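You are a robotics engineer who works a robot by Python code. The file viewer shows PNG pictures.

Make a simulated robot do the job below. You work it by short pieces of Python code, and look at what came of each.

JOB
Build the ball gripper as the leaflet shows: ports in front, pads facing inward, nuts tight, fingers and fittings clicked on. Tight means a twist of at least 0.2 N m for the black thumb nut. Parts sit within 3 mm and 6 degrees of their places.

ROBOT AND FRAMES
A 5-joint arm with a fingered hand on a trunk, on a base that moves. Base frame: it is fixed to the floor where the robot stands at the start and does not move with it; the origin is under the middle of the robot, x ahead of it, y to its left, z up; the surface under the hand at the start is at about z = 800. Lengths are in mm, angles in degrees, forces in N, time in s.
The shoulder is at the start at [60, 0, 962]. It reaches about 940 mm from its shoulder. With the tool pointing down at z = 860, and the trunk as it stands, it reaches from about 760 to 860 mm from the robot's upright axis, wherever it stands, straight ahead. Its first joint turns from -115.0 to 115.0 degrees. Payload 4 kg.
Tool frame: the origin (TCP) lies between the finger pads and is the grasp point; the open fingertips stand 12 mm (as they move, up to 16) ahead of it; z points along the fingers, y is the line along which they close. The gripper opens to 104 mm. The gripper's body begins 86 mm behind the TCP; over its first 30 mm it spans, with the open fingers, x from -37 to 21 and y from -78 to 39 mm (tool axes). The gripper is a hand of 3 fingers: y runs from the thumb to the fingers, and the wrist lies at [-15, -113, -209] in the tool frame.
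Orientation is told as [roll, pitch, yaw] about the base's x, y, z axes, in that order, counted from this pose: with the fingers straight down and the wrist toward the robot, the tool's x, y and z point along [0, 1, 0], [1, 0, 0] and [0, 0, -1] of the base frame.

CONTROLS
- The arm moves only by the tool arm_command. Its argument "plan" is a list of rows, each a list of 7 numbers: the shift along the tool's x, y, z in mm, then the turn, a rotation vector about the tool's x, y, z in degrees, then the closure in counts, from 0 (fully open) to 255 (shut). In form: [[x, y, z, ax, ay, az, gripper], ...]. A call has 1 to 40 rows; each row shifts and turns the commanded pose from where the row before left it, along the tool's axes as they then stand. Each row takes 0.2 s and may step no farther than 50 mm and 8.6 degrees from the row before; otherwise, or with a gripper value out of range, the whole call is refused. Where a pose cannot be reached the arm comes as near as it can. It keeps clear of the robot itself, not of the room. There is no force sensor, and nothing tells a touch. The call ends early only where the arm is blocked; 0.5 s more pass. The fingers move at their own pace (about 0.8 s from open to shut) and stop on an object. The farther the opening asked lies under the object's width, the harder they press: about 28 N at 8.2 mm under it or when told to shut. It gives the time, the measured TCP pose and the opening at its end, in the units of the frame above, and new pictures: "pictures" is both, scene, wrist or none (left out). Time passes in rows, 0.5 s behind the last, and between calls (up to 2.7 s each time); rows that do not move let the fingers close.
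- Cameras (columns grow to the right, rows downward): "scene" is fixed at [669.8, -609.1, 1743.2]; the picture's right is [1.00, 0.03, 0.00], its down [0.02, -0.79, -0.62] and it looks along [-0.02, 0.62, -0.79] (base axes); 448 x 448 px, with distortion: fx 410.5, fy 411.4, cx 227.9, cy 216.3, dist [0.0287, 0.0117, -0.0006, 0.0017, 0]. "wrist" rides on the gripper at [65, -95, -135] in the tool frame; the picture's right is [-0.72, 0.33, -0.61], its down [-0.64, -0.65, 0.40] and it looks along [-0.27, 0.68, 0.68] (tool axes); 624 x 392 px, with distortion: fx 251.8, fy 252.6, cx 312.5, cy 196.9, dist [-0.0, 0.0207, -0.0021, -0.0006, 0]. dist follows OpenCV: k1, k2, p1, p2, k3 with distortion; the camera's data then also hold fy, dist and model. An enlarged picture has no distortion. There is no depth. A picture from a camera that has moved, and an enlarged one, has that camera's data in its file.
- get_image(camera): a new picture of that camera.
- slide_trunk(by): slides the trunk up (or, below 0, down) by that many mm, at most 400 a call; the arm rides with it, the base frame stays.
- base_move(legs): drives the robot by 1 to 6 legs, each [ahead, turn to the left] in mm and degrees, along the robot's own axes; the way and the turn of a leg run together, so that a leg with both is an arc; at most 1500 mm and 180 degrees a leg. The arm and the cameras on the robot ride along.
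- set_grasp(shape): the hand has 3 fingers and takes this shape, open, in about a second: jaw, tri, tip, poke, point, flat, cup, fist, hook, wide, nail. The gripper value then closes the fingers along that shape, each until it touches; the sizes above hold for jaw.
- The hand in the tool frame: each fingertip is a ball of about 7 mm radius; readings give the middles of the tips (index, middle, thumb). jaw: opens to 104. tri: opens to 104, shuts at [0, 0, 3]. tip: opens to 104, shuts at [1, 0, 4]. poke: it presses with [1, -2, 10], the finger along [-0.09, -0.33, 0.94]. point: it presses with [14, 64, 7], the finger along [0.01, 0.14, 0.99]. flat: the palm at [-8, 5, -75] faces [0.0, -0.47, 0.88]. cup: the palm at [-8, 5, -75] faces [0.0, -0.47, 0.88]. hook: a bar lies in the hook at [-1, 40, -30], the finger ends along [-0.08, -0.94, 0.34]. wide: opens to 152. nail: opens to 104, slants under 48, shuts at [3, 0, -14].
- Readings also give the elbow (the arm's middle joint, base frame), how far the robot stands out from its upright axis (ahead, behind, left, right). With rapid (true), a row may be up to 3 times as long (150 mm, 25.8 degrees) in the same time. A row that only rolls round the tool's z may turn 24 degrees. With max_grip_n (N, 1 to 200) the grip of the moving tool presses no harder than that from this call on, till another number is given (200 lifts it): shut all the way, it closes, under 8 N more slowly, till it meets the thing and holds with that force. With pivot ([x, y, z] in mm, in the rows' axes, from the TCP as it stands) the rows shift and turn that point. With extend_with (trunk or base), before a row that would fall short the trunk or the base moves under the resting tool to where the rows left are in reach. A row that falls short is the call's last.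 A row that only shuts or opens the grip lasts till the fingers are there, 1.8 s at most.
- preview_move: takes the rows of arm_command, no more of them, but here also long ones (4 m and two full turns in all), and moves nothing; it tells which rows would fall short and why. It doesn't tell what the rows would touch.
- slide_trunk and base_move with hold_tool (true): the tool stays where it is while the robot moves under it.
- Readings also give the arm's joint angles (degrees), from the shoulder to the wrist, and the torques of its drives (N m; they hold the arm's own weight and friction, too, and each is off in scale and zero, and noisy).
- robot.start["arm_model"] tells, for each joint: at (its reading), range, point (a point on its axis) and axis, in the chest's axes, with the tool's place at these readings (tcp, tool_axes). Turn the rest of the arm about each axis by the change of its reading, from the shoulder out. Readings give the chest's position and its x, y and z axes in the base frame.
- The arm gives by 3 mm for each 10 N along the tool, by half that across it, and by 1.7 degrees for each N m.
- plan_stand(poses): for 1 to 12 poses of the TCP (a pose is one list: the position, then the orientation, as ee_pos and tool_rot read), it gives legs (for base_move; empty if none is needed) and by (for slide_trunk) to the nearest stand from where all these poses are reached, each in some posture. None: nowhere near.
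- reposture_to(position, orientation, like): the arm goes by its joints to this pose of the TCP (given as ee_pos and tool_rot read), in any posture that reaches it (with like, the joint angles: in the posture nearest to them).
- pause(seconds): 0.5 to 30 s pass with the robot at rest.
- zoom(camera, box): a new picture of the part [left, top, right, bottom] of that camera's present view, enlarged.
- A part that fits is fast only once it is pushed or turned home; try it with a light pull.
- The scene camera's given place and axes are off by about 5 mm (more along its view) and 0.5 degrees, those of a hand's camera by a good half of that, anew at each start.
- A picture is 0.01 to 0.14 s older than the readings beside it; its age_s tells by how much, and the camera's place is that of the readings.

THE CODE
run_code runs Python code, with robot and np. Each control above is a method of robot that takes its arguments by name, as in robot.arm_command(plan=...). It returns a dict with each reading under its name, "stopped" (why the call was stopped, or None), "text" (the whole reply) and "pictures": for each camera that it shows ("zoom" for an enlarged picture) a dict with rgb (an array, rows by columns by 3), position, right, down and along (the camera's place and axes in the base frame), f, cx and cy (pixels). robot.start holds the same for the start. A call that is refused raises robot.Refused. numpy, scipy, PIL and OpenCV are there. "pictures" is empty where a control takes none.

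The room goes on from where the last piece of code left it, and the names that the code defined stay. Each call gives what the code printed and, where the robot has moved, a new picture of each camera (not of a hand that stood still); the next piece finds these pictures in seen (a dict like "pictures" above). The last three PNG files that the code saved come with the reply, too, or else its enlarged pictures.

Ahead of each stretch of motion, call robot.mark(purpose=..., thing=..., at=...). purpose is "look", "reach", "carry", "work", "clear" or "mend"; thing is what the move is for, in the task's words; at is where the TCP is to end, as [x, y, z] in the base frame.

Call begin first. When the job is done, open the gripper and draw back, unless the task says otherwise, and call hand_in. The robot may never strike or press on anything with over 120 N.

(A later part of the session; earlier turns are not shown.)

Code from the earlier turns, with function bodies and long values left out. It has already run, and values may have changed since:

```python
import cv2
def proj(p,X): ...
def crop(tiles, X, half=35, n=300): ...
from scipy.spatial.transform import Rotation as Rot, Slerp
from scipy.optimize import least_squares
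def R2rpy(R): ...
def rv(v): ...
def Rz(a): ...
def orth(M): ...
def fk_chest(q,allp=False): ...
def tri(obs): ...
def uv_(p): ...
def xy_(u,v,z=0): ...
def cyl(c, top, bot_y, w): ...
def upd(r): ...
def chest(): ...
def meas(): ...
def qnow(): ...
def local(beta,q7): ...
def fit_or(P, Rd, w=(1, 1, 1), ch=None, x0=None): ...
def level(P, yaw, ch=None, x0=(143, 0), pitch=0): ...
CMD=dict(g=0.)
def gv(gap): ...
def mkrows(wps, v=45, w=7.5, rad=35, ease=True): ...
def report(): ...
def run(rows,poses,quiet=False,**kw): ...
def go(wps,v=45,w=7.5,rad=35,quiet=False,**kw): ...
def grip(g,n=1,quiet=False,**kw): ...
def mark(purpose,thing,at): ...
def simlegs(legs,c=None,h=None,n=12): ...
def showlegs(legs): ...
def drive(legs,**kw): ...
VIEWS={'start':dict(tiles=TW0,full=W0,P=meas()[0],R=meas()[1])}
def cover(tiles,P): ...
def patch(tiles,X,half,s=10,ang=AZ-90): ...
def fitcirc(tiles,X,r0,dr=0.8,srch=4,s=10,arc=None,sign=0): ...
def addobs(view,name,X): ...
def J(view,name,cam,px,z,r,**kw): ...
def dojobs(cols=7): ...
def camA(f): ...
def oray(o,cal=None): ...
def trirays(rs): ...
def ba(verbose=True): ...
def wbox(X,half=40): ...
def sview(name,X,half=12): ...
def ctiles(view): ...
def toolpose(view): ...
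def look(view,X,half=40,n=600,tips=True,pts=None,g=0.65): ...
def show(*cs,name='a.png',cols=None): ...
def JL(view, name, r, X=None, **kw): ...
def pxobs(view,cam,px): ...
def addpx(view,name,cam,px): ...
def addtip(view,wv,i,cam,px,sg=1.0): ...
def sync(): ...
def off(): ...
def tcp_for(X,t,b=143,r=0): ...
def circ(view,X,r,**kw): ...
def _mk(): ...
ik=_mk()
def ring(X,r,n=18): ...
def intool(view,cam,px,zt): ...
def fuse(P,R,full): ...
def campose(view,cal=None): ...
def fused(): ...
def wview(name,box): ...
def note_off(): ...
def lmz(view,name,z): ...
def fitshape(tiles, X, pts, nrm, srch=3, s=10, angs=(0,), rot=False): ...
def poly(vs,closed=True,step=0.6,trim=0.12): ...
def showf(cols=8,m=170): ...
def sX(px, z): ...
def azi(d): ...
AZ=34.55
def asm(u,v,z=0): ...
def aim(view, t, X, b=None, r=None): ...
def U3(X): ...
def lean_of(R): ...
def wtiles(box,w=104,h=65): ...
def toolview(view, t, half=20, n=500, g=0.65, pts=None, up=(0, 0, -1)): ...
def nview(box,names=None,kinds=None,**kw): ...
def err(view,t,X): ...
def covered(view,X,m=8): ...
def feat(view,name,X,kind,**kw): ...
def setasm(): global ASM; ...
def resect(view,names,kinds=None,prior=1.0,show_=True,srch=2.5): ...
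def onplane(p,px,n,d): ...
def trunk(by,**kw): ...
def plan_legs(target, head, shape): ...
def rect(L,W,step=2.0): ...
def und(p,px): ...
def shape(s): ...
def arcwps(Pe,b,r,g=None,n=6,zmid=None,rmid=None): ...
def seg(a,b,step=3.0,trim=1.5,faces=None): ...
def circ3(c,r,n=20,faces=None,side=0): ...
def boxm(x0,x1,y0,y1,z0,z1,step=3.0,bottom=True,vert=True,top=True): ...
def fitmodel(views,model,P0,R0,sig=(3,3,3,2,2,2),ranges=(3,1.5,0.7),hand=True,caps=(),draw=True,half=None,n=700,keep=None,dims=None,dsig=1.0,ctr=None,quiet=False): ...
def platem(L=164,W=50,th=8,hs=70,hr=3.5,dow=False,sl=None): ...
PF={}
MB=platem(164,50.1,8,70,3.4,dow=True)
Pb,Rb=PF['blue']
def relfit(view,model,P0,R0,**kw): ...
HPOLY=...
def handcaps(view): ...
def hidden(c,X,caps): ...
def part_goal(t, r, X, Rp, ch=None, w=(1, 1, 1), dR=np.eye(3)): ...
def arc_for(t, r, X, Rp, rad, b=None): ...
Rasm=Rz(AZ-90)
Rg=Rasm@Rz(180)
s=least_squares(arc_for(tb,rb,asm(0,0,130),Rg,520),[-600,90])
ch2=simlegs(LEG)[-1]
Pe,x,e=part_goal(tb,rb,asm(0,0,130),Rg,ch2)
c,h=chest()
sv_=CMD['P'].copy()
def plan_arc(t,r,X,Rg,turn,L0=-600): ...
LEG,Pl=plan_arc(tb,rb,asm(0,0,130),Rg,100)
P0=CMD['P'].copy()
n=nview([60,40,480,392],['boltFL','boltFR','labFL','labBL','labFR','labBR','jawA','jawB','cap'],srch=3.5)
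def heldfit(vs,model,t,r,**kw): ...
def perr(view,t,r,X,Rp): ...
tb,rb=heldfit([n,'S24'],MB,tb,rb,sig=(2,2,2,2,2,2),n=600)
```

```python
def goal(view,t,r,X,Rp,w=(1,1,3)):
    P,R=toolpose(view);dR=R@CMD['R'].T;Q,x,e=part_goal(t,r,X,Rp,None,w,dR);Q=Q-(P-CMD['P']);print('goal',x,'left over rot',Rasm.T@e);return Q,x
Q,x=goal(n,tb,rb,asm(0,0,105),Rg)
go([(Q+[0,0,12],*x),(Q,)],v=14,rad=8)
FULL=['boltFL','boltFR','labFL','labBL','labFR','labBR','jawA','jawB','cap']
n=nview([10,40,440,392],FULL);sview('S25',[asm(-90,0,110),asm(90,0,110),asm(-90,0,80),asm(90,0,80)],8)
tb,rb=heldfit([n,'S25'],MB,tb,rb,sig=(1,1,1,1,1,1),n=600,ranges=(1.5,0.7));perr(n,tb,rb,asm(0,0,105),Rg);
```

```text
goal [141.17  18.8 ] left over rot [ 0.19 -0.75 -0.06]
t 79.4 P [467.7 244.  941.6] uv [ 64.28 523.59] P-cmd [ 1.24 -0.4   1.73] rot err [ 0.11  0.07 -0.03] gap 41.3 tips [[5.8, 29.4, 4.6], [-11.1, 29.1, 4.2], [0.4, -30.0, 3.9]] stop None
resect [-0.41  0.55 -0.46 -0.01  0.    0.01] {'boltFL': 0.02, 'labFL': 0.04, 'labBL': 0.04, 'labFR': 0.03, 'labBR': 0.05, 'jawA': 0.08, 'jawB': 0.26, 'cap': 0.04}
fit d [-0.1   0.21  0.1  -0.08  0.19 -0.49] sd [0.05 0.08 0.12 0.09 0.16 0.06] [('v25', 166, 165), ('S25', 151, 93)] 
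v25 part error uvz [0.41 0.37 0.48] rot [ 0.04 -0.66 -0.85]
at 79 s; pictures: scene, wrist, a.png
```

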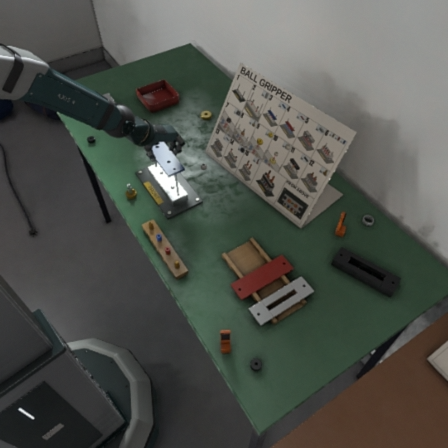

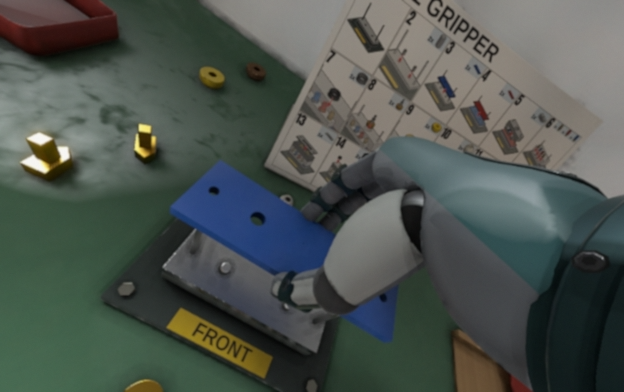

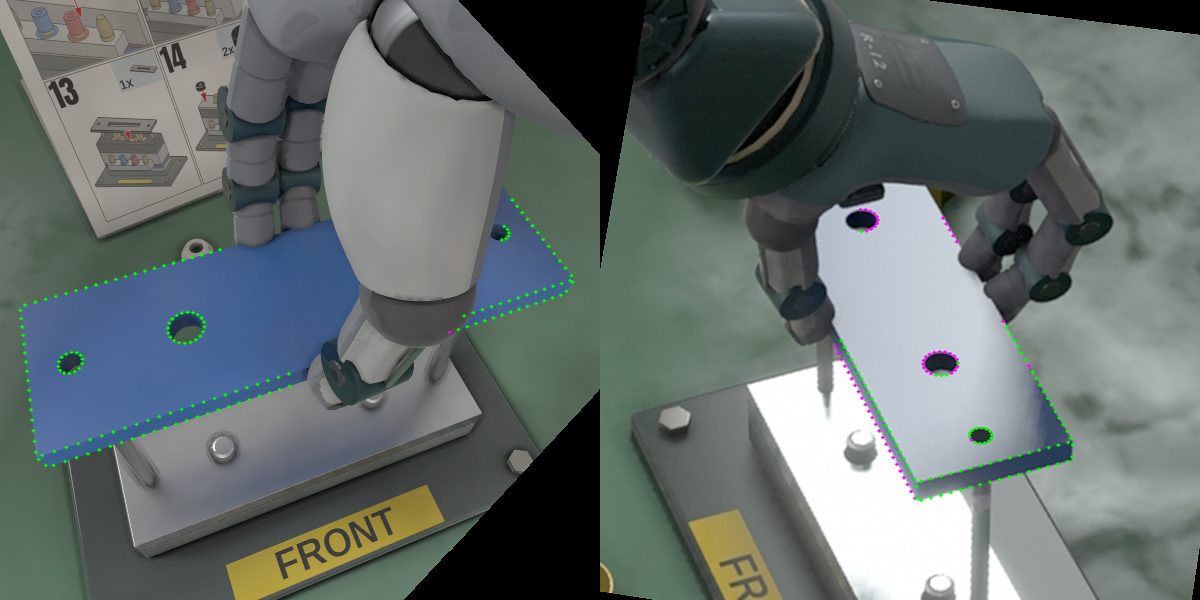

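```python
Q,x=goal(n,tb,rb,asm(0,0,91),Rg,w=(1,1,2))
go([(Q+[0,0,12],*x),(Q,)],v=3.5,rad=1)
n=nview([10,40,440,392],FULL)
tb,rb=heldfit([n],MB,tb,rb,sig=(1,1,1,1,1,1),n=600,ranges=(2.5,1.2,0.7));perr(n,tb,rb,asm(0,0,91),Rg);
```

```text
goal [141.06  18.08] left over rot [ 0.27 -1.08 -0.21]
t 81.0 P [466.4 244.8 927. ] uv [ 62.88 522.97] P-cmd [0.49 0.26 1.6 ] rot err [ 0.22 -0.06  0.03] gap 41.3 tips [[5.8, 29.4, 4.6], [-11.1, 29.1, 4.2], [0.4, -30.0, 3.9]] stop None
resect [-0.27  0.4  -1.13  0.02 -0.02 -0.01] {'boltFL': 0.03, 'labFL': 0.06, 'labBL': 0.05, 'labFR': 0.05, 'labBR': 0.06, 'jawA': 0.1, 'jawB': 0.25, 'cap': 0.03}
fit d [-0.07  0.05 -0.04 -0.1  -0.13 -0.13] sd [0.07 0.12 0.13 0.12 0.26 0.09] [('v26', 167, 158)] 
v26 part error uvz [-0.67 -0.14 -0.2 ] rot [ 0.5  -1.19 -0.28]
at 81 s; pictures: scene, wrist, a.png
```

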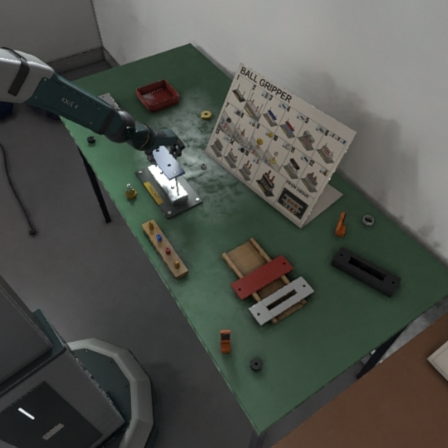

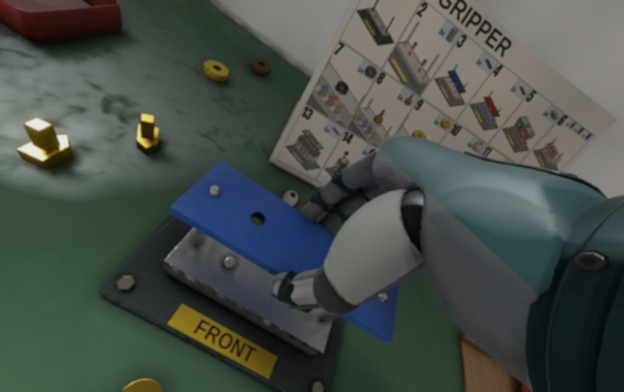

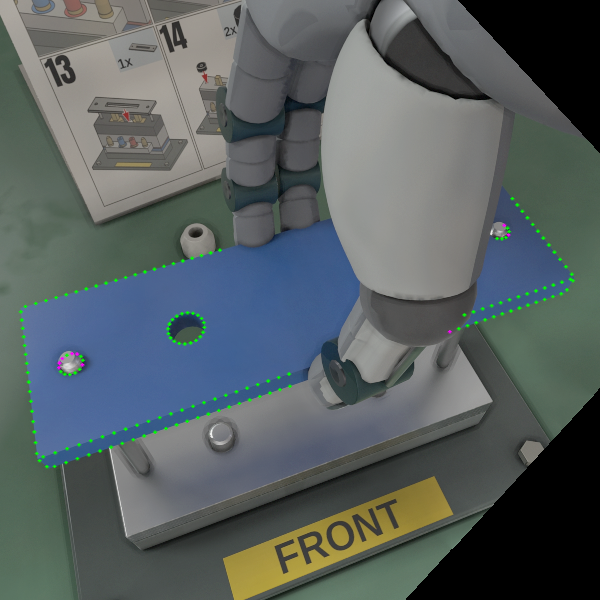

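```python
Q,x=goal(n,tb,rb,asm(-0.3,0,9),Rg,w=(1,1,1))
go([(Q+[0,0,14],*x)],v=20,quiet=True);go([(Q,)],v=5)
n=nview([10,40,440,392],FULL)
tb,rb=heldfit([n],MB,tb,rb,sig=(1,1,1,1,1,1),n=600,ranges=(2.5,1.2,0.7));perr(n,tb,rb,asm(0,0,8),Rg);
```

```text
goal [141.25  18.64] left over rot [ 0.23 -0.9  -0.7 ]
t 83.5 P [466.  244.  842.9] uv [ 63.31 522.19] P-cmd [-0.24 -0.31 -0.69] rot err [-0.04 -0.21  0.52] gap 41.6 tips [[5.8, 29.4, 4.6], [-11.1, 29.1, 4.2], [0.4, -30.0, 3.9]] stop None
resect [-0.22 -0.35  0.02  0.    0.01 -0.05] {'boltFL': 0.08, 'labFL': 0.04, 'labBL': 0.02, 'labFR': 0.02, 'labBR': 0.03}
fit d [ 0.11 -0.02  0.02  0.55  0.47  0.36] sd [0.07 0.12 0.14 0.13 0.27 0.1 ] [('v27', 166, 161)] 
v27 part error uvz [-0.23 -0.64  0.22] rot [ 0.06 -0.42  0.  ]
at 84 s; pictures: scene, wrist, a.png
```

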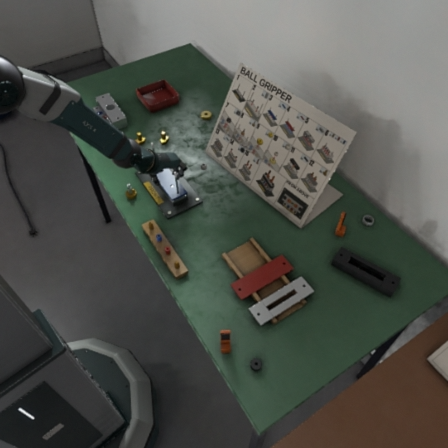

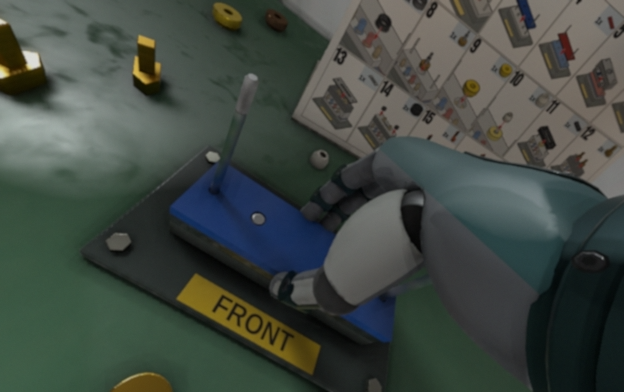

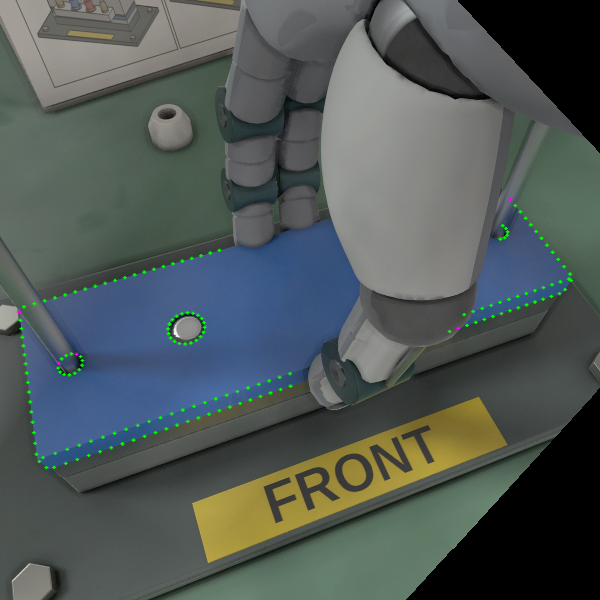

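```python
def arc_to(target):
    c,h=chest();d=Rz(-h)@(xy_(*target)-c*[1,1,0]);fw=d[0]>0
    a=np.degrees(np.arctan2(d[1],d[0])) if fw else np.degrees(np.arctan2(-d[1],-d[0]))
    return [[float(np.linalg.norm(d[:2])/np.sinc(a/180)*(1 if fw else -1)),float(2*a)]]
def before(legs,P):
    c,h=chest();c2,h2=simlegs(legs)[-1];return c+Rz(h-h2)@(np.asarray(P)-c2),(c2,h2)
def chk(legs,Pl):
    s=CMD['P'].copy();CMD['P']=np.array(Pl);showlegs(legs);CMD['P']=s
Pr,Rr=PF['red'];LEG=arc_to((-150,352))
Pl,ch2=before(LEG,Pr+[0,0,140]);br=level(Pr,azi(Rr[:,0])-90,ch2);print(LEG,br,U3(Pl),ik(Pr,*br,ch2)[0],lean_of(ik(Pr,*br,ch2)[1]));chk(LEG,Pl)
mark('clear','blue plate',CMD['P']+[0,0,120])
grip(gv(66),quiet=True)
P0=CMD['P'].copy()
go([(P0+[0,0,125],),(Pl,*br)],v=40,rad=25)
mark('reach','red gasket',Pr)
drive(LEG)
n=nview([20,40,440,392])
PF['red']=fitmodel([n,'S','v23'],lambda L,W,th,hs,hr:boxm(-L/2,L/2,-W/2,W/2,-th,0,step=3.07)+circ3((hs,0,0),hr,14)+circ3((-hs,0,0),hr,14),*PF['red'],sig=(3,3,3,.1,.1,2),dims=[164,50,2.5,70,3.5],ranges=(2,1,0.6,0.5),n=500)
print(U3(PF['red'][0]),azi(PF['red'][1][:,0])-AZ)
```

```text
[[683.3584976722383, -100.05351640130995]] [141.41  19.24] [-34.21 531.94 955.93] [75.68 54.98 92.11 -5.68 19.24] 11.872622871825136
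max v chest 522.0 column 317.0
hand [(118, 651), (310, 668), (480, 576)]
end [-150.  352.] heading -2.0 shoulder [-147.92  411.96]
t 86.5 P [418.  328.1 955.7] uv [-33.18 530.35] P-cmd [-0.72 -1.75 -0.23] rot err [-0.12  0.03  0.23] gap 67.7 tips [[6.8, 41.4, 4.3], [-11.0, 40.5, 3.2], [0.0, -40.8, 2.7]] stop None
base [-152.6   348.27] 1132.2 heading -0.83
t 91.5 P [748.8 -54.5 956.1] uv [469.55 585.83] P-cmd [0. 0. 0.] rot err [-0.06 -0.04  0.12] gap 67.7 tips [[6.8, 41.4, 4.3], [-11.0, 40.5, 3.2], [0.0, -40.8, 2.7]] stop None
fit d [ 0.29  0.63 -0.9   0.03 -0.02 -0.05] sd [0.05 0.04 0.08 0.08 0.07 0.04] [('v28', 177, 124), ('S', 210, 139), ('v23', 100, 68)] [164.4   49.41   2.7   69.95   3.57]
[479.33 576.32 815.03] -2.970918319086227
at 92 s; pictures: scene, wrist, a.png
```

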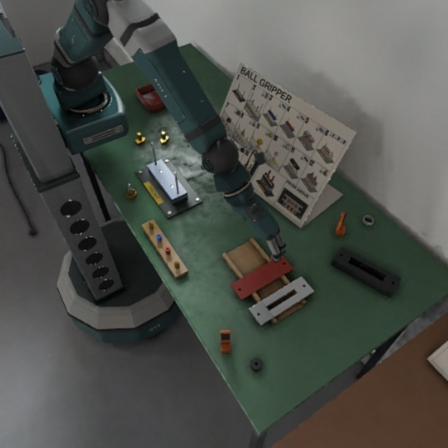

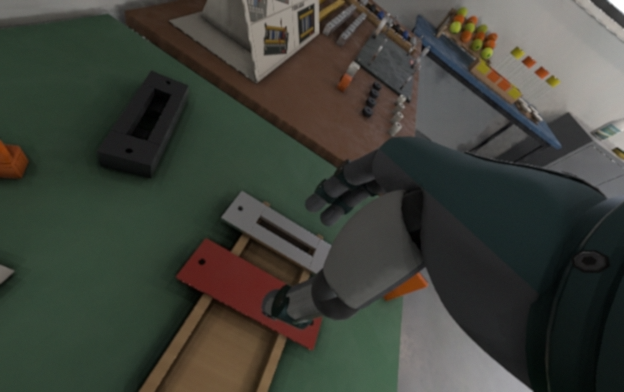

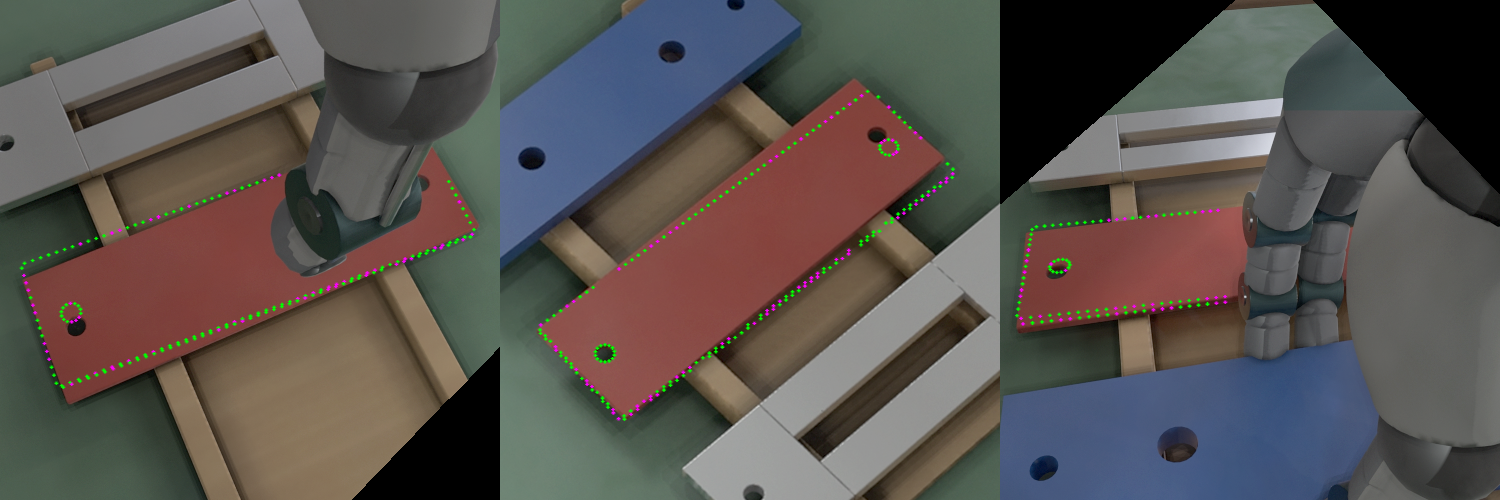

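```python
def thin(L,W,th,hs,hr):return boxm(-L/2,L/2,-W/2,W/2,-th,0,step=3.07)+circ3((hs,0,0),hr,14)+circ3((-hs,0,0),hr,14)
PF['red']=fitmodel([n,'S','v23'],thin,xy_(476.8,575.6,817.5),Rz(AZ),sig=(3,3,3,.1,.1,2),dims=[164,50,3,70,3.5],ranges=(2,1,0.6,0.5),n=500)
print(U3(PF['red'][0]),azi(PF['red'][1][:,0])-AZ)
# rack floor height: its outer edge at the blue end, seen from two places
def rackm(h):return seg((0,-30,h),(0,30,h))
```

```text
fit d [ 0.18  0.3  -0.49 -0.08  0.05  0.05] sd [0.04 0.03 0.06 0.07 0.06 0.03] [('v28', 177, 156), ('S', 233, 226), ('v23', 96, 51)] [164.2   49.95   2.62  70.14   3.59]
[476.66 575.92 817.01] 0.04791117481957485
at 92 s; pictures: a.png
```

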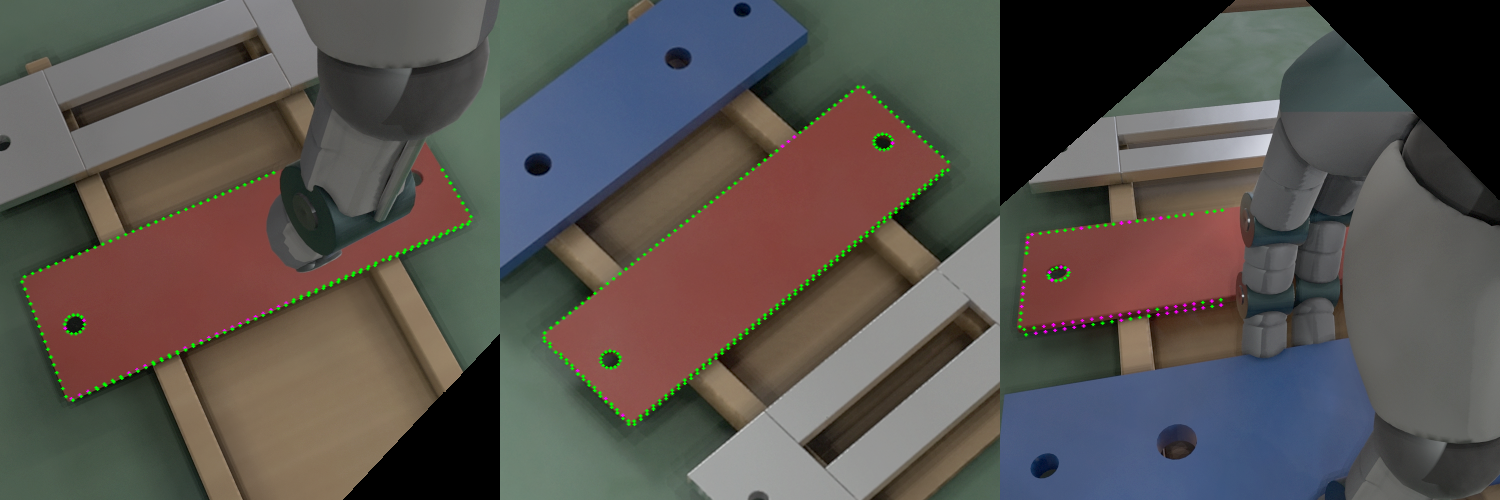

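```python
MR_=thin(164,50,2.9,70,3.55);Pr,Rr=PF['red']
JAW=np.array([-1,-1.2,4.0]);Xg=Pr+[0,0,-1.2];br=level(Xg,azi(Rr[:,0])-90)
Q=aim(n,JAW,Xg,*br);mark('reach','red gasket',Q)
go([(Q+[0,0,45],*br,gv(62)),(Q,)],v=35,rad=20)
def gripcheck(model,P0,R0,t,zwant,tol=0.8,box=[100,100,420,392]):
    for it in range(2):
        n=nview(box);tb,rb=relfit(n,model,P0,R0,sig=(2,2,2,.1,.1,.3),draw=False);gp=rb.T@(t-tb);print('grip point',gp,'y axis',rb.T@[0,1,0])
        if abs(gp[2]-zwant)<tol and abs(gp[1])<1.6 or it:break
        go([(CMD['P']-R0@[0,gp[1],gp[2]-zwant],)],v=3)
    return n,tb,rb,gp
n,tb,rb,gp=gripcheck(MR_,Pr,Rr,JAW,-1.4)
if abs(gp[2]+1.4)<1.1:
    grip(gv(53),quiet=True,max_grip_n=14);grip(255)
    n=nview([100,100,420,392]);tb,rb=relfit(n,MR_,Pr,Rr,sig=(2,2,2,2,2,2),n=600);print('grip point',rb.T@(JAW-tb),'y axis',rb.T@[0,1,0])
```

```text
t 93.1 P [744.5 -69.8 822.6] uv [479.71 573.61] P-cmd [-1.19 -4.21  2.92] rot err [-0.1  -0.03 -0.18] gap 63.4 tips [[5.8, 37.9, 4.4], [-11.5, 37.7, 4.5], [0.2, -39.1, 3.1]] stop None
fit d [-0.62 -0.17  0.88  0.02  0.06 -0.04] sd [0.09 0.07 0.12 0.1  0.08 0.07] [('v29', 150, 147)] 
grip point [-2.4  -2.96  0.83] y axis [-0. -1.  0.]
t 93.9 P [743.7 -64.3 818.9] uv [474.73 576.07] P-cmd [-0.3  -1.15  1.44] rot err [-0.04 -0.11 -0.24] gap 63.4 tips [[5.8, 37.9, 4.4], [-11.5, 37.7, 4.5], [0.2, -39.1, 3.1]] stop None
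fit d [ 0.04 -0.43  1.14  0.02  0.07 -0.01] sd [0.09 0.08 0.12 0.1  0.08 0.07] [('v30', 145, 141)] 
grip point [-1.07  1.81 -3.09] y axis [-0. -1.  0.]
at 94 s; pictures: scene, wrist, a.png
```

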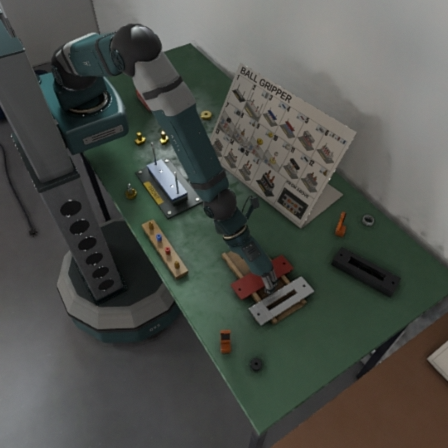

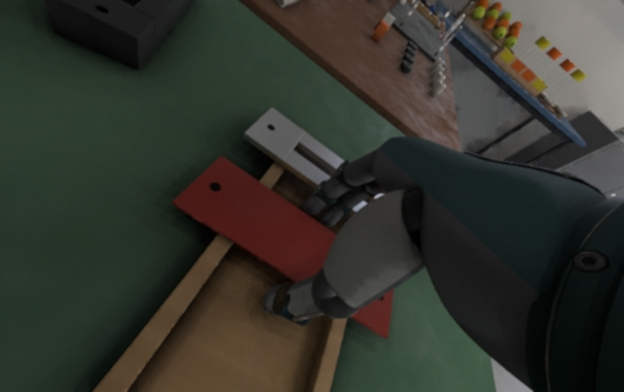

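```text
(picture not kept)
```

```python
import inspect
def mkrows(wps,v=45,w=7.5,rad=35,soft=True):
    K=[np.r_[CMD['P'],CMD['b'],CMD['r'],CMD['g']]]
    for p in wps:
        k=K[-1].copy();k[:3]=p[0]
        for i in (1,2,3):
            if len(p)>i and p[i] is not None:k[2+i]=p[i]
        K.append(k)
    pts=[K[0]]
    for i in range(1,len(K)-1):
        la=np.linalg.norm(K[i][:3]-K[i-1][:3]);lb=np.linalg.norm(K[i+1][:3]-K[i][:3])
        A=K[i]+(K[i-1]-K[i])*min(0.5,rad/max(la,1e-6));Bq=K[i]+(K[i+1]-K[i])*min(0.5,rad/max(lb,1e-6))
        pts+=[(1-t)**2*A+2*t*(1-t)*K[i]+t*t*Bq for t in np.linspace(0,1,9)]
    pts.append(K[-1]);D=[pts[0]]
    for a,b in zip(pts[:-1],pts[1:]):
        n=max(1,int(max(np.linalg.norm(b[:3]-a[:3])/10,np.abs(b[3:5]-a[3:5]).max()/2)));D+=[a+(b-a)*t for t in np.arange(1,n+1)/n]
    D=np.array(D);Rs=[ik(d[:3],d[3],d[4])[1] for d in D]
    c=np.r_[0,np.cumsum([max(np.linalg.norm(D[i+1,:3]-D[i,:3])/v,np.degrees(Rot.from_matrix(Rs[i].T@Rs[i+1]).magnitude())/w,1e-7) for i in range(len(D)-1)])]
    Tt=c[-1];tail=[0.7,0.42,0.2,0.07] if (soft and v>12) else [0.45]
    if Tt>1.2:
        n=int(np.ceil(max(0,Tt-0.5-sum(tail))));sp=np.array([0.5]+[1]*n+tail)
    else: sp=np.ones(max(1,int(np.ceil(Tt))))
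    s=np.cumsum(sp)/sp.sum()*Tt
    out=np.stack([np.interp(s,c,D[:,j]) for j in range(6)],1)
    rows=[];P=CMD['P'];R=CMD['R'];poses=[]
    for o in out:
        q,Rn,ok=ik(o[:3],o[3],o[4])
        if not ok: raise RuntimeError(f'IK limit {o} {q}')
        rows.append([float(x) for x in np.r_[R.T@(o[:3]-P),np.degrees(Rot.from_matrix(R.T@Rn).as_rotvec()),np.clip(o[5],0,255)]]);P=o[:3];R=Rn;poses.append((o,Rn))
    return rows,poses
def go(wps,v=45,w=7.5,rad=35,quiet=False,soft=True,**kw):
    rows,poses=mkrows(wps,v,w,rad,soft);return run(rows,poses,quiet,**kw)
n,tb,rb,gp=gripcheck(MR_,Pr,Rr,JAW,-1.4)
if abs(gp[2]+1.4)<1.1:
    grip(gv(53),quiet=True,max_grip_n=14);grip(255)
    n=nview([100,100,420,392]);tb,rb=relfit(n,MR_,Pr,Rr,sig=(2,2,2,2,2,2),n=600);print('grip point',rb.T@(JAW-tb),'y axis',rb.T@[0,1,0])
```

```text
fit d [ 0.06 -0.44  1.13  0.02  0.08 -0.02] sd [0.09 0.08 0.12 0.1  0.08 0.07] [('v31', 145, 142)] 
grip point [-1.08  1.82 -3.08] y axis [-0. -1.  0.]
t 94.6 P [745.  -66.3 818.4] uv [477.12 576.01] P-cmd [-0.04 -1.65 -0.74] rot err [-0.12 -0.17 -0.11] gap 63.3 tips [[5.8, 37.9, 4.4], [-11.5, 37.7, 4.5], [0.2, -39.1, 3.1]] stop None
fit d [ 0.6   0.11  0.01  0.03  0.08 -0.05] sd [0.09 0.08 0.12 0.09 0.08 0.07] [('v32', 151, 150)] 
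grip point [-1.23  0.25 -2.21] y axis [-0. -1.  0.]
t 96.6 P [743.  -66.2 819.2] uv [475.9  574.41] P-cmd [-2.04 -1.55  0.06] rot err [-0.12 -0.17 -0.21] gap 43.6 tips [[6.0, 29.1, 4.2], [-11.0, 29.0, 3.6], [0.6, -29.5, 3.3]] stop None
fit d [-0.21  0.85  0.94 -0.25  0.18 -0.19] sd [0.22 0.08 0.2  0.41 0.16 0.16] [('v33', 143, 130)] 
grip point [-1.81 -0.33 -3.02] y axis [ 0. -1.  0.]
at 97 s; pictures: scene, wrist, a.png
```

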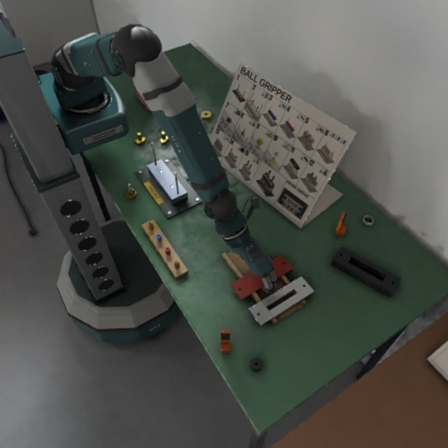

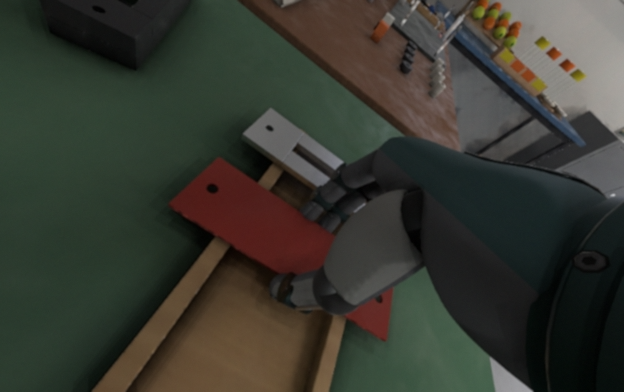

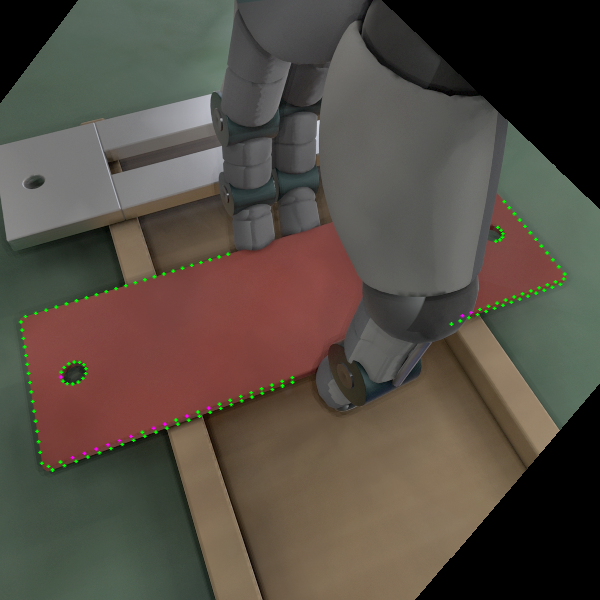

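```python
LEG,Pl=plan_arc(tb,rb,asm(0,0,125),Rg,100)
mark('carry','red gasket',asm(0,0,11))
P0=CMD['P'].copy()
go([(P0+[0,0,70],),(Pl,)],v=38,rad=50,soft=False)
drive([[LEG[0][0],LEG[0][1]*1.018]])
n=nview([60,40,480,392],FULL,srch=3.5)
tb,rb=heldfit([n],MR_,tb,rb,sig=(2,2,2,2,2,2),n=500);perr(n,tb,rb,asm(0,0,125),Rg)
Q,x=goal(n,tb,rb,asm(0,0,101),Rg)
```

```text
[[-642.3518861290321, 100]] [ 86.36  28.42 111.71   1.64  16.29] lift to [419.23 460.69 961.36]
max v chest 464.0 column 274.0
hand [(321, 553), (188, 577), (64, 523)]
end [274.01 -20.43] heading 99.2 shoulder [214.77 -29.98]
t 98.4 P [618.5 -82.2 962.4] uv [418.47 462.8 ] P-cmd [1.3  1.83 1.04] rot err [-0.29 -0.32 -0.01] gap 42.6 tips [[6.8, 28.1, 3.6], [-10.1, 28.1, 3.3], [0.6, -29.5, 3.3]] stop None
base [264.47 -21.47] 1132.9 heading 97.88
t 103.4 P [472.9 244.1 963.4] uv [ 67.15 527.93] P-cmd [0. 0. 0.] rot err [-0.07  0.04  0.06] gap 42.3 tips [[5.6, 31.3, 4.2], [-10.9, 25.7, 2.9], [-0.9, -27.8, 3.0]] stop None
resect [-0.43  0.08  0.08  0.01  0.02  0.02] {'boltFL': 0.03, 'labFL': 0.04, 'labBL': 0.05, 'labFR': 0.04, 'labBR': 0.02, 'jawB': 0.19, 'cap': 0.08}
fit d [ 0.3  -1.07  0.23  1.1   0.98  0.55] sd [0.15 0.37 0.39 0.29 0.72 0.28] [('v34', 146, 89)] 
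v34 part error uvz [3.72 4.08 2.88] rot [ 0.21  1.27 -0.88]
goal [141.87  15.66] left over rot [-0.18  0.85  0.07]
at 103 s; pictures: scene, wrist, a.png
```

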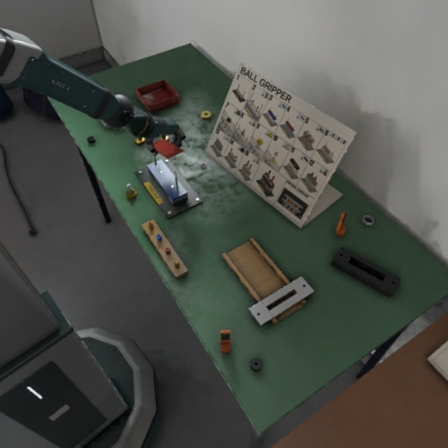

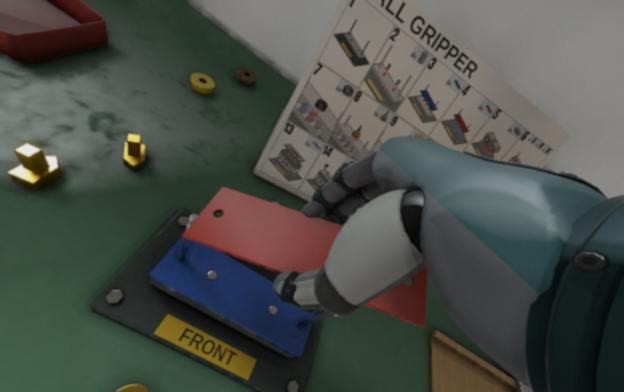

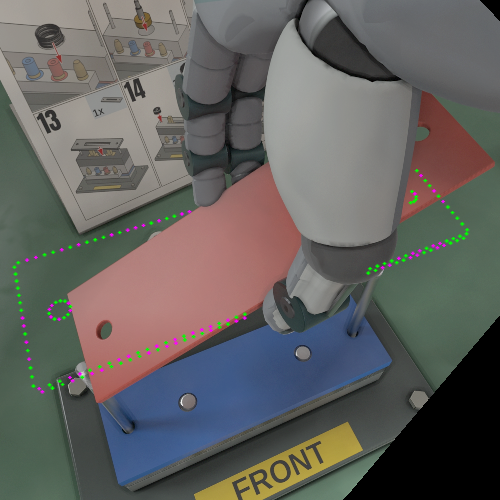

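```python
Pt,Rt=toolpose(n);P_old,R_old=Pt+Rt@tb,Rt@rb
cv_=crop(ctiles(n),P_old+R_old@[0,0,-1.45],np.linalg.norm([164,50,2.9])/2*1.1,500)
def pnp(cam,pts,px,P0,R0):
    pts=np.array(pts,float);px=np.array(px,float)
    s=least_squares(lambda x:(proj(cam,P0+x[:3]+pts@(rv(x[3:])@R0).T)-px).ravel(),np.zeros(6));print('pnp',s.x,np.abs(s.fun).max());return P0+s.x[:3],rv(s.x[3:])@R0
# plate x points to -u here, plate y to -v
P1,R1=pnp(cv_,[(82,-25,0),(82,25,0),(70,0,0),(-82,25,0),(-70,0,0)],[(68,293),(100,399),(104,329),(494,165),(422,133)],P_old,R_old)
sview('S34',[asm(-90,0,160),asm(90,0,160),asm(-90,0,60),asm(90,0,60)],8)
tb2,rb2=heldfit([n,'S34'],MR_,Rt.T@(P1-Pt),Rt.T@R1,sig=(3,3,3,3,3,3),n=650);perr(n,tb2,rb2,asm(0,0,125),Rg);report()
```

```text
pnp [  4.58  -0.85   1.11 -18.72 -18.52   0.61] 2.5035500888932347
fit d [-0.79 -0.05  0.77  0.11 -0.08  0.65] sd [0.08 0.08 0.11 0.08 0.14 0.08] [('v34', 132, 76), ('S34', 138, 87)] 
v34 part error uvz [6.61 6.7  4.75] rot [  5.3  -24.53   0.46]
t 103.4 P [472.9 244.1 963.4] uv [ 67.15 527.93] P-cmd [0. 0. 0.] rot err [-0.07  0.04  0.06] gap 42.3 tips [[5.6, 31.3, 4.2], [-10.9, 25.7, 2.9], [-0.9, -27.8, 3.0]] stop None
at 103 s; pictures: a.png
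```

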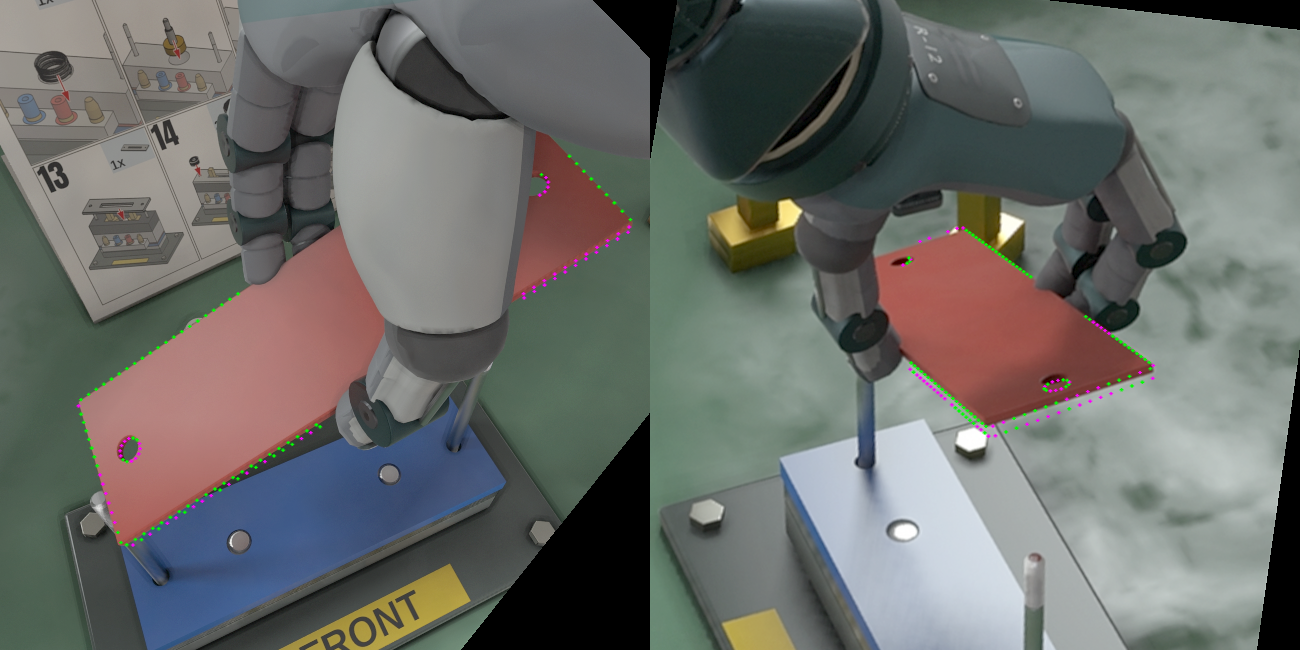

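```python
MRt=boxm(-82,82,-25,25,-2.9,0,bottom=False,step=3.07)+circ3((70,0,0),3.55,14)+circ3((-70,0,0),3.55,14)
tb2,rb2=heldfit([n,'S34'],MRt,tb2,rb2,sig=(3,3,3,3,3,3),n=650,ranges=(3,2,1.5,0.7),draw=False)
tb2,rb2=heldfit([n,'S34'],MR_,tb2,rb2,sig=(3,3,3,3,3,3),n=650,ranges=(1,0.7));perr(n,tb2,rb2,asm(0,0,125),Rg)
Rd=Rg@rb2.T;ax=Rd@[0,0.6018,0.7986];print('arm azimuth needed',azi(ax)-AZ,'lean',lean_of(Rd))
for d in (20,30,40):print(d,tb2+rb2@[-70,0,d])
```

```text
fit d [ 0.05 -0.06  0.02  0.1   0.1   0.11] sd [0.09 0.08 0.11 0.08 0.14 0.09] [('v34', 99, 66), ('S34', 98, 72)] 
fit d [ 0.06 -0.   -0.02  0.01  0.    0.02] sd [0.08 0.07 0.11 0.08 0.14 0.09] [('v34', 132, 78), ('S34', 135, 87)] 
v34 part error uvz [6.72 6.75 4.75] rot [  5.31 -24.38   0.58]
arm azimuth needed 39.12948719215244 lean 34.18265886986335
20 [-48.74   0.08 -57.42]
30 [-43.12  -0.87 -65.64]
40 [-37.5   -1.81 -73.85]
at 103 s; pictures: a.png
```

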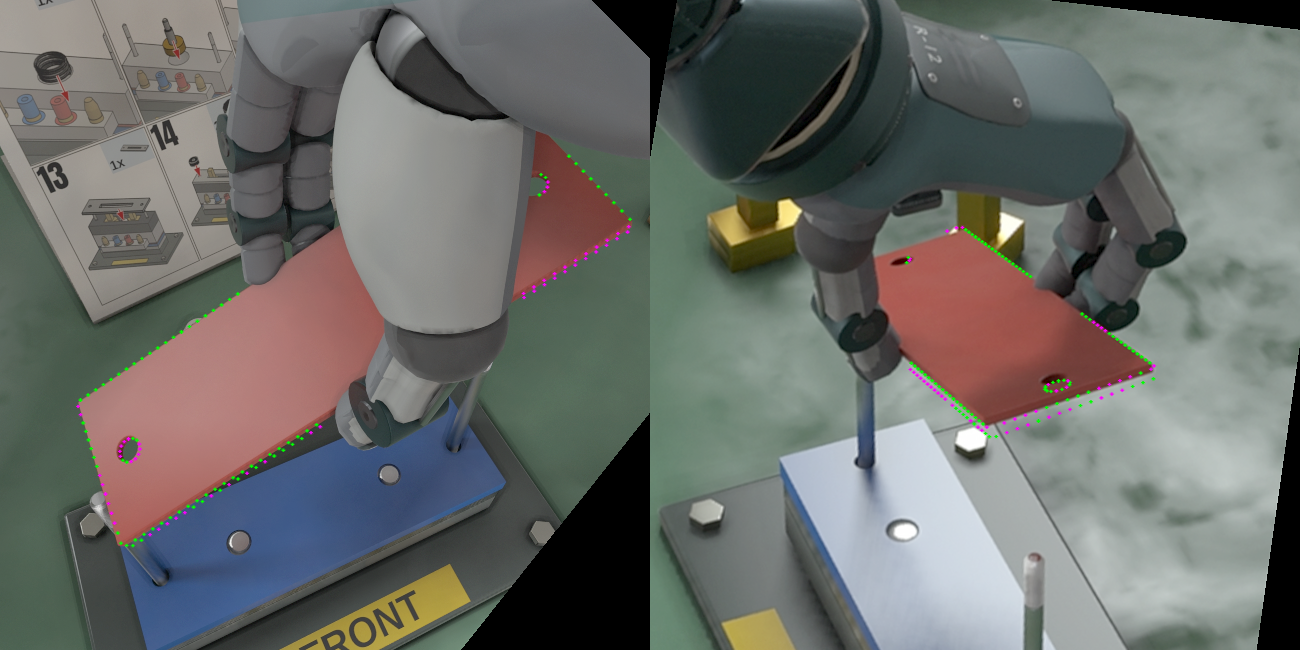

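```python
print(robot.get_image(camera='wrist')['text'])
n=nview([60,40,480,392],FULL,srch=3.5);sview('S35',[asm(-90,0,160),asm(90,0,160),asm(-90,0,60),asm(90,0,60)],8)
t_,r_=heldfit([n],MRt,tb2,rb2,sig=(3,3,3,3,3,3),ranges=(3,2,1.5,0.7),draw=False);perr(n,t_,r_,asm(0,0,125),Rg)
tb2,rb2=heldfit([n,'S35'],MR_,t_,r_,sig=(3,3,3,3,3,3),n=650,ranges=(1.5,1,0.7));perr(n,tb2,rb2,asm(0,0,125),Rg)
```

```text
taken
resect [-0.43  0.08  0.08  0.01  0.02  0.02] {'boltFL': 0.02, 'labFL': 0.04, 'labBL': 0.05, 'labFR': 0.04, 'labBR': 0.03, 'jawB': 0.19, 'cap': 0.08}
fit d [-1.23  0.61  0.48 -0.88 -0.68 -0.84] sd [0.35 0.31 0.18 0.35 0.55 0.24] [('v35', 99, 77)] 
v35 part error uvz [5.52 6.08 5.22] rot [  5.18 -25.53  -0.2 ]
fit d [ 0.13 -0.11 -0.06  0.16  0.07  0.04] sd [0.07 0.08 0.11 0.07 0.13 0.08] [('v35', 132, 103), ('S35', 138, 91)] 
v35 part error uvz [5.68 6.13 5.17] rot [  5.22 -25.35  -0.18]
at 103 s; pictures: a.png
```

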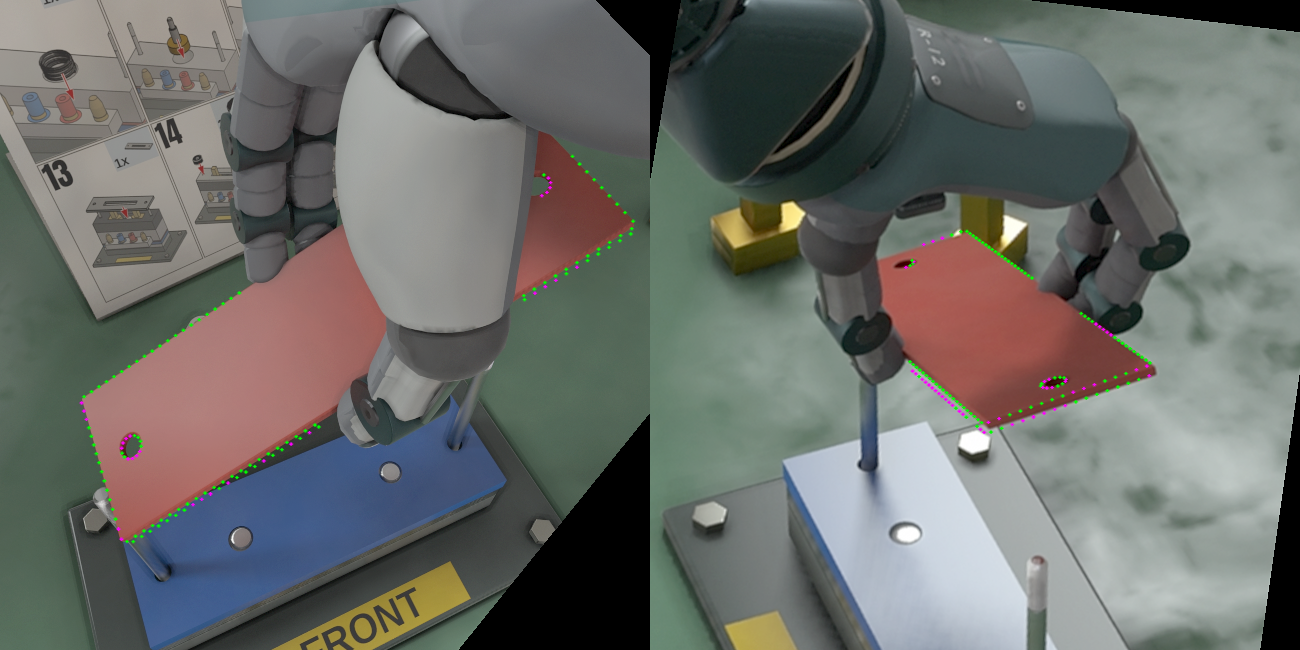

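```python
tb,rb=tb2,rb2
Rd=Rg@rb.T;Pe=asm(0,0,128)-Rd@tb
def f(x):
    ch=simlegs([[x[0],-12]],n=1)[-1];xx,e=fit_or(Pe,Rd,ch=ch,x0=(135,45));return [e[2]]
s=least_squares(f,[-280],diff_step=1e-3);LEG=[[float(s.x[0]),-12]]
Pl,ch2=before(LEG,Pe);x,e=fit_or(Pe,Rd,ch=ch2,x0=(135,45));print(LEG,x,e,ik(Pe,*x,ch2),U3(Pl));chk(LEG,Pl)
mark('mend','red gasket',Pe)
P0=CMD['P'].copy()
go([(P0+[0,0,35],CMD['b']-1,CMD['r']+6),((P0+Pl)/2+[0,0,25],*x),(Pl,*x)],v=40,rad=40,soft=False)
drive(LEG)
n=nview([20,40,500,392],FULL+['pinL','pinR'],srch=3.5)
tb,rb=heldfit([n],MRt,tb,rb,sig=(3,3,3,3,3,3),ranges=(4,2,1.5,0.7),n=700);perr(n,tb,rb,asm(0,0,128),Rg)
```

```text
[[-354.6470842621596, -12]] [134.67  54.14] [ 0. -0.  0.] (array([45.47, 46.34, 84.96,  3.37, 54.14]), array([[-0.42,  0.82, -0.39],
       [ 0.7 ,  0.56,  0.44],
       [ 0.58, -0.09, -0.81]]), True) [-391.41  382.17  962.62]
max v chest 156.0 column 152.0
hand [(-244, 439), (-93, 486), (61, 521)]
end [618.27  -9.86] heading 85.9 shoulder [558.43  -5.55]
t 106.6 P [ 91.6 538.8 962.7] uv [-391.82  381.01] P-cmd [-1.19 -0.32  0.08] rot err [-0.21  0.1  -0.02] gap 42.1 tips [[5.6, 30.5, 4.3], [-11.2, 24.0, 3.2], [-0.3, -27.8, 3.3]] stop None
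base [614.23 -11.47] 1130.9 heading 85.14
t 109.1 P [469.1 245.7 963.5] uv [ 63.67 525.71] P-cmd [0. 0. 0.] rot err [-0.06  0.14 -0.13] gap 42.3 tips [[5.6, 30.5, 4.3], [-9.9, 26.0, 4.1], [0.5, -28.7, 3.4]] stop None
resect [-1.15  0.41 -0.54 -0.01  0.    0.1 ] {'boltFL': 0.07, 'labFL': 0.03, 'labBL': 0.02, 'labBR': 0.05, 'jawA': 0.12, 'jawB': 0.12, 'cap': 0.02, 'pinL': 0.62, 'pinR': 0.83}
fit d [-1.87  2.34  0.95 -1.62  0.19 -0.01] sd [0.28 0.24 0.35 0.44 0.43 0.23] [('v36', 96, 81)] 
v36 part error uvz [-1.05  4.35  1.35] rot [-1.26 -1.2  -0.85]
at 109 s; pictures: scene, wrist, a.png
```

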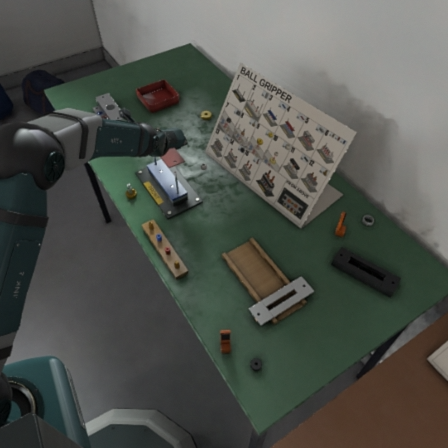

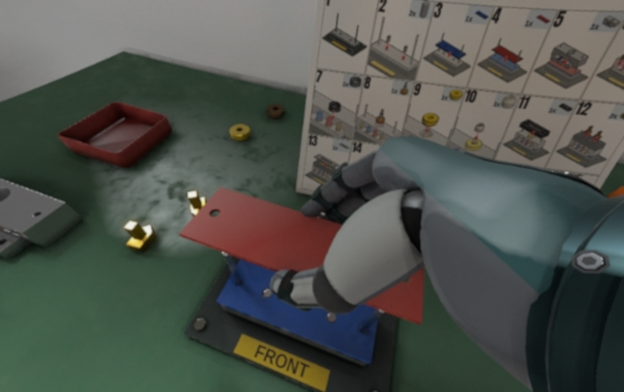

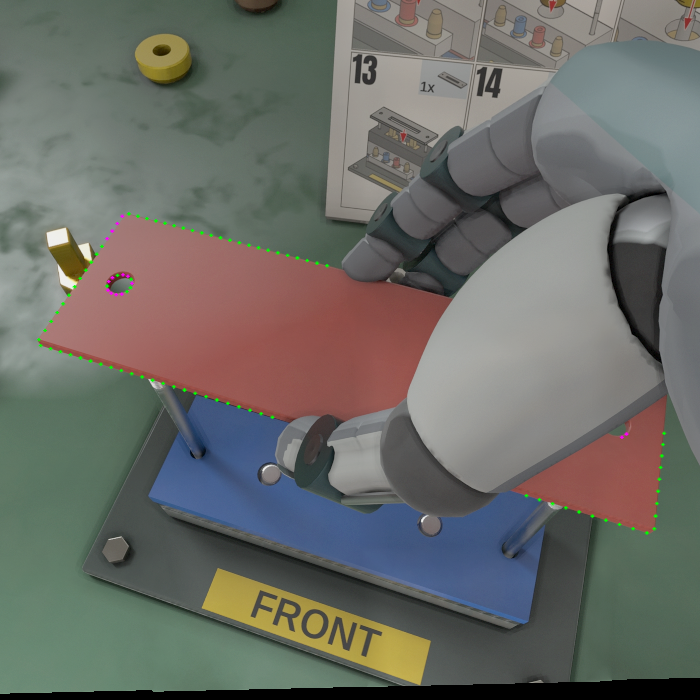

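```python
def silbox(x0,x1,y0,y1,z0,z1,step=3.07):
    vs=[(x0,y0),(x1,y0),(x1,y1),(x0,y1)];ns=np.array([(0,-1,0),(1,0,0),(0,1,0),(-1,0,0)]);out=[]
    for i in range(4):
        a,b=vs[i],vs[(i+1)%4];out+=seg((*a,z1),(*b,z1),step,faces=[-ns[i]])+seg((*a,z0),(*b,z0),step,faces=[ns[i]])
    return out
def thru(c,r,th,n=24): return circ3(c,r,n,side=1)+circ3(np.array(c)-[0,0,th],r,n,side=-1)
MRs=silbox(-82,82,-25,25,-2.8,0)+thru((70,0,0),3.5,2.8)+thru((-70,0,0),3.5,2.8)
resect(n,FULL,show_=False);sview('S36',[asm(-90,0,130),asm(90,0,130)],8)
tb,rb=heldfit([n],MRs,tb,rb,sig=(3,3,3,3,3,3),ranges=(3,2,1.2,0.7),n=700,draw=False);perr(n,tb,rb,asm(0,0,128),Rg)
tb,rb=heldfit([n,'S36'],MRs,tb,rb,sig=(3,3,3,3,3,3),ranges=(1.5,1,0.6),n=700,keep=lambda v,X:(X[:,0]<-45)|(v[0]!='S'));perr(n,tb,rb,asm(0,0,128),Rg)
```

```text
resect [-1.15  0.41 -0.54 -0.01  0.    0.1 ] {'boltFL': 0.06, 'labFL': 0.02, 'labBL': 0.02, 'labBR': 0.06, 'jawA': 0.12, 'jawB': 0.12, 'cap': 0.01}
fit d [ 0.82  0.45 -0.41 -0.89  1.82  0.13] sd [0.23 0.2  0.29 0.36 0.39 0.2 ] [('v36', 102, 91)] 
v36 part error uvz [-0.96  5.27  0.94] rot [-3.26 -0.92 -0.7 ]
fit d [-0.25  0.15  0.3  -0.4  -0.18 -0.2 ] sd [0.05 0.09 0.12 0.11 0.19 0.06] [('v36', 102, 90), ('S36', 60, 36)] 
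v36 part error uvz [-1.23  5.15  1.24] rot [-3.34 -1.34 -0.91]
at 109 s; pictures: a.png
```

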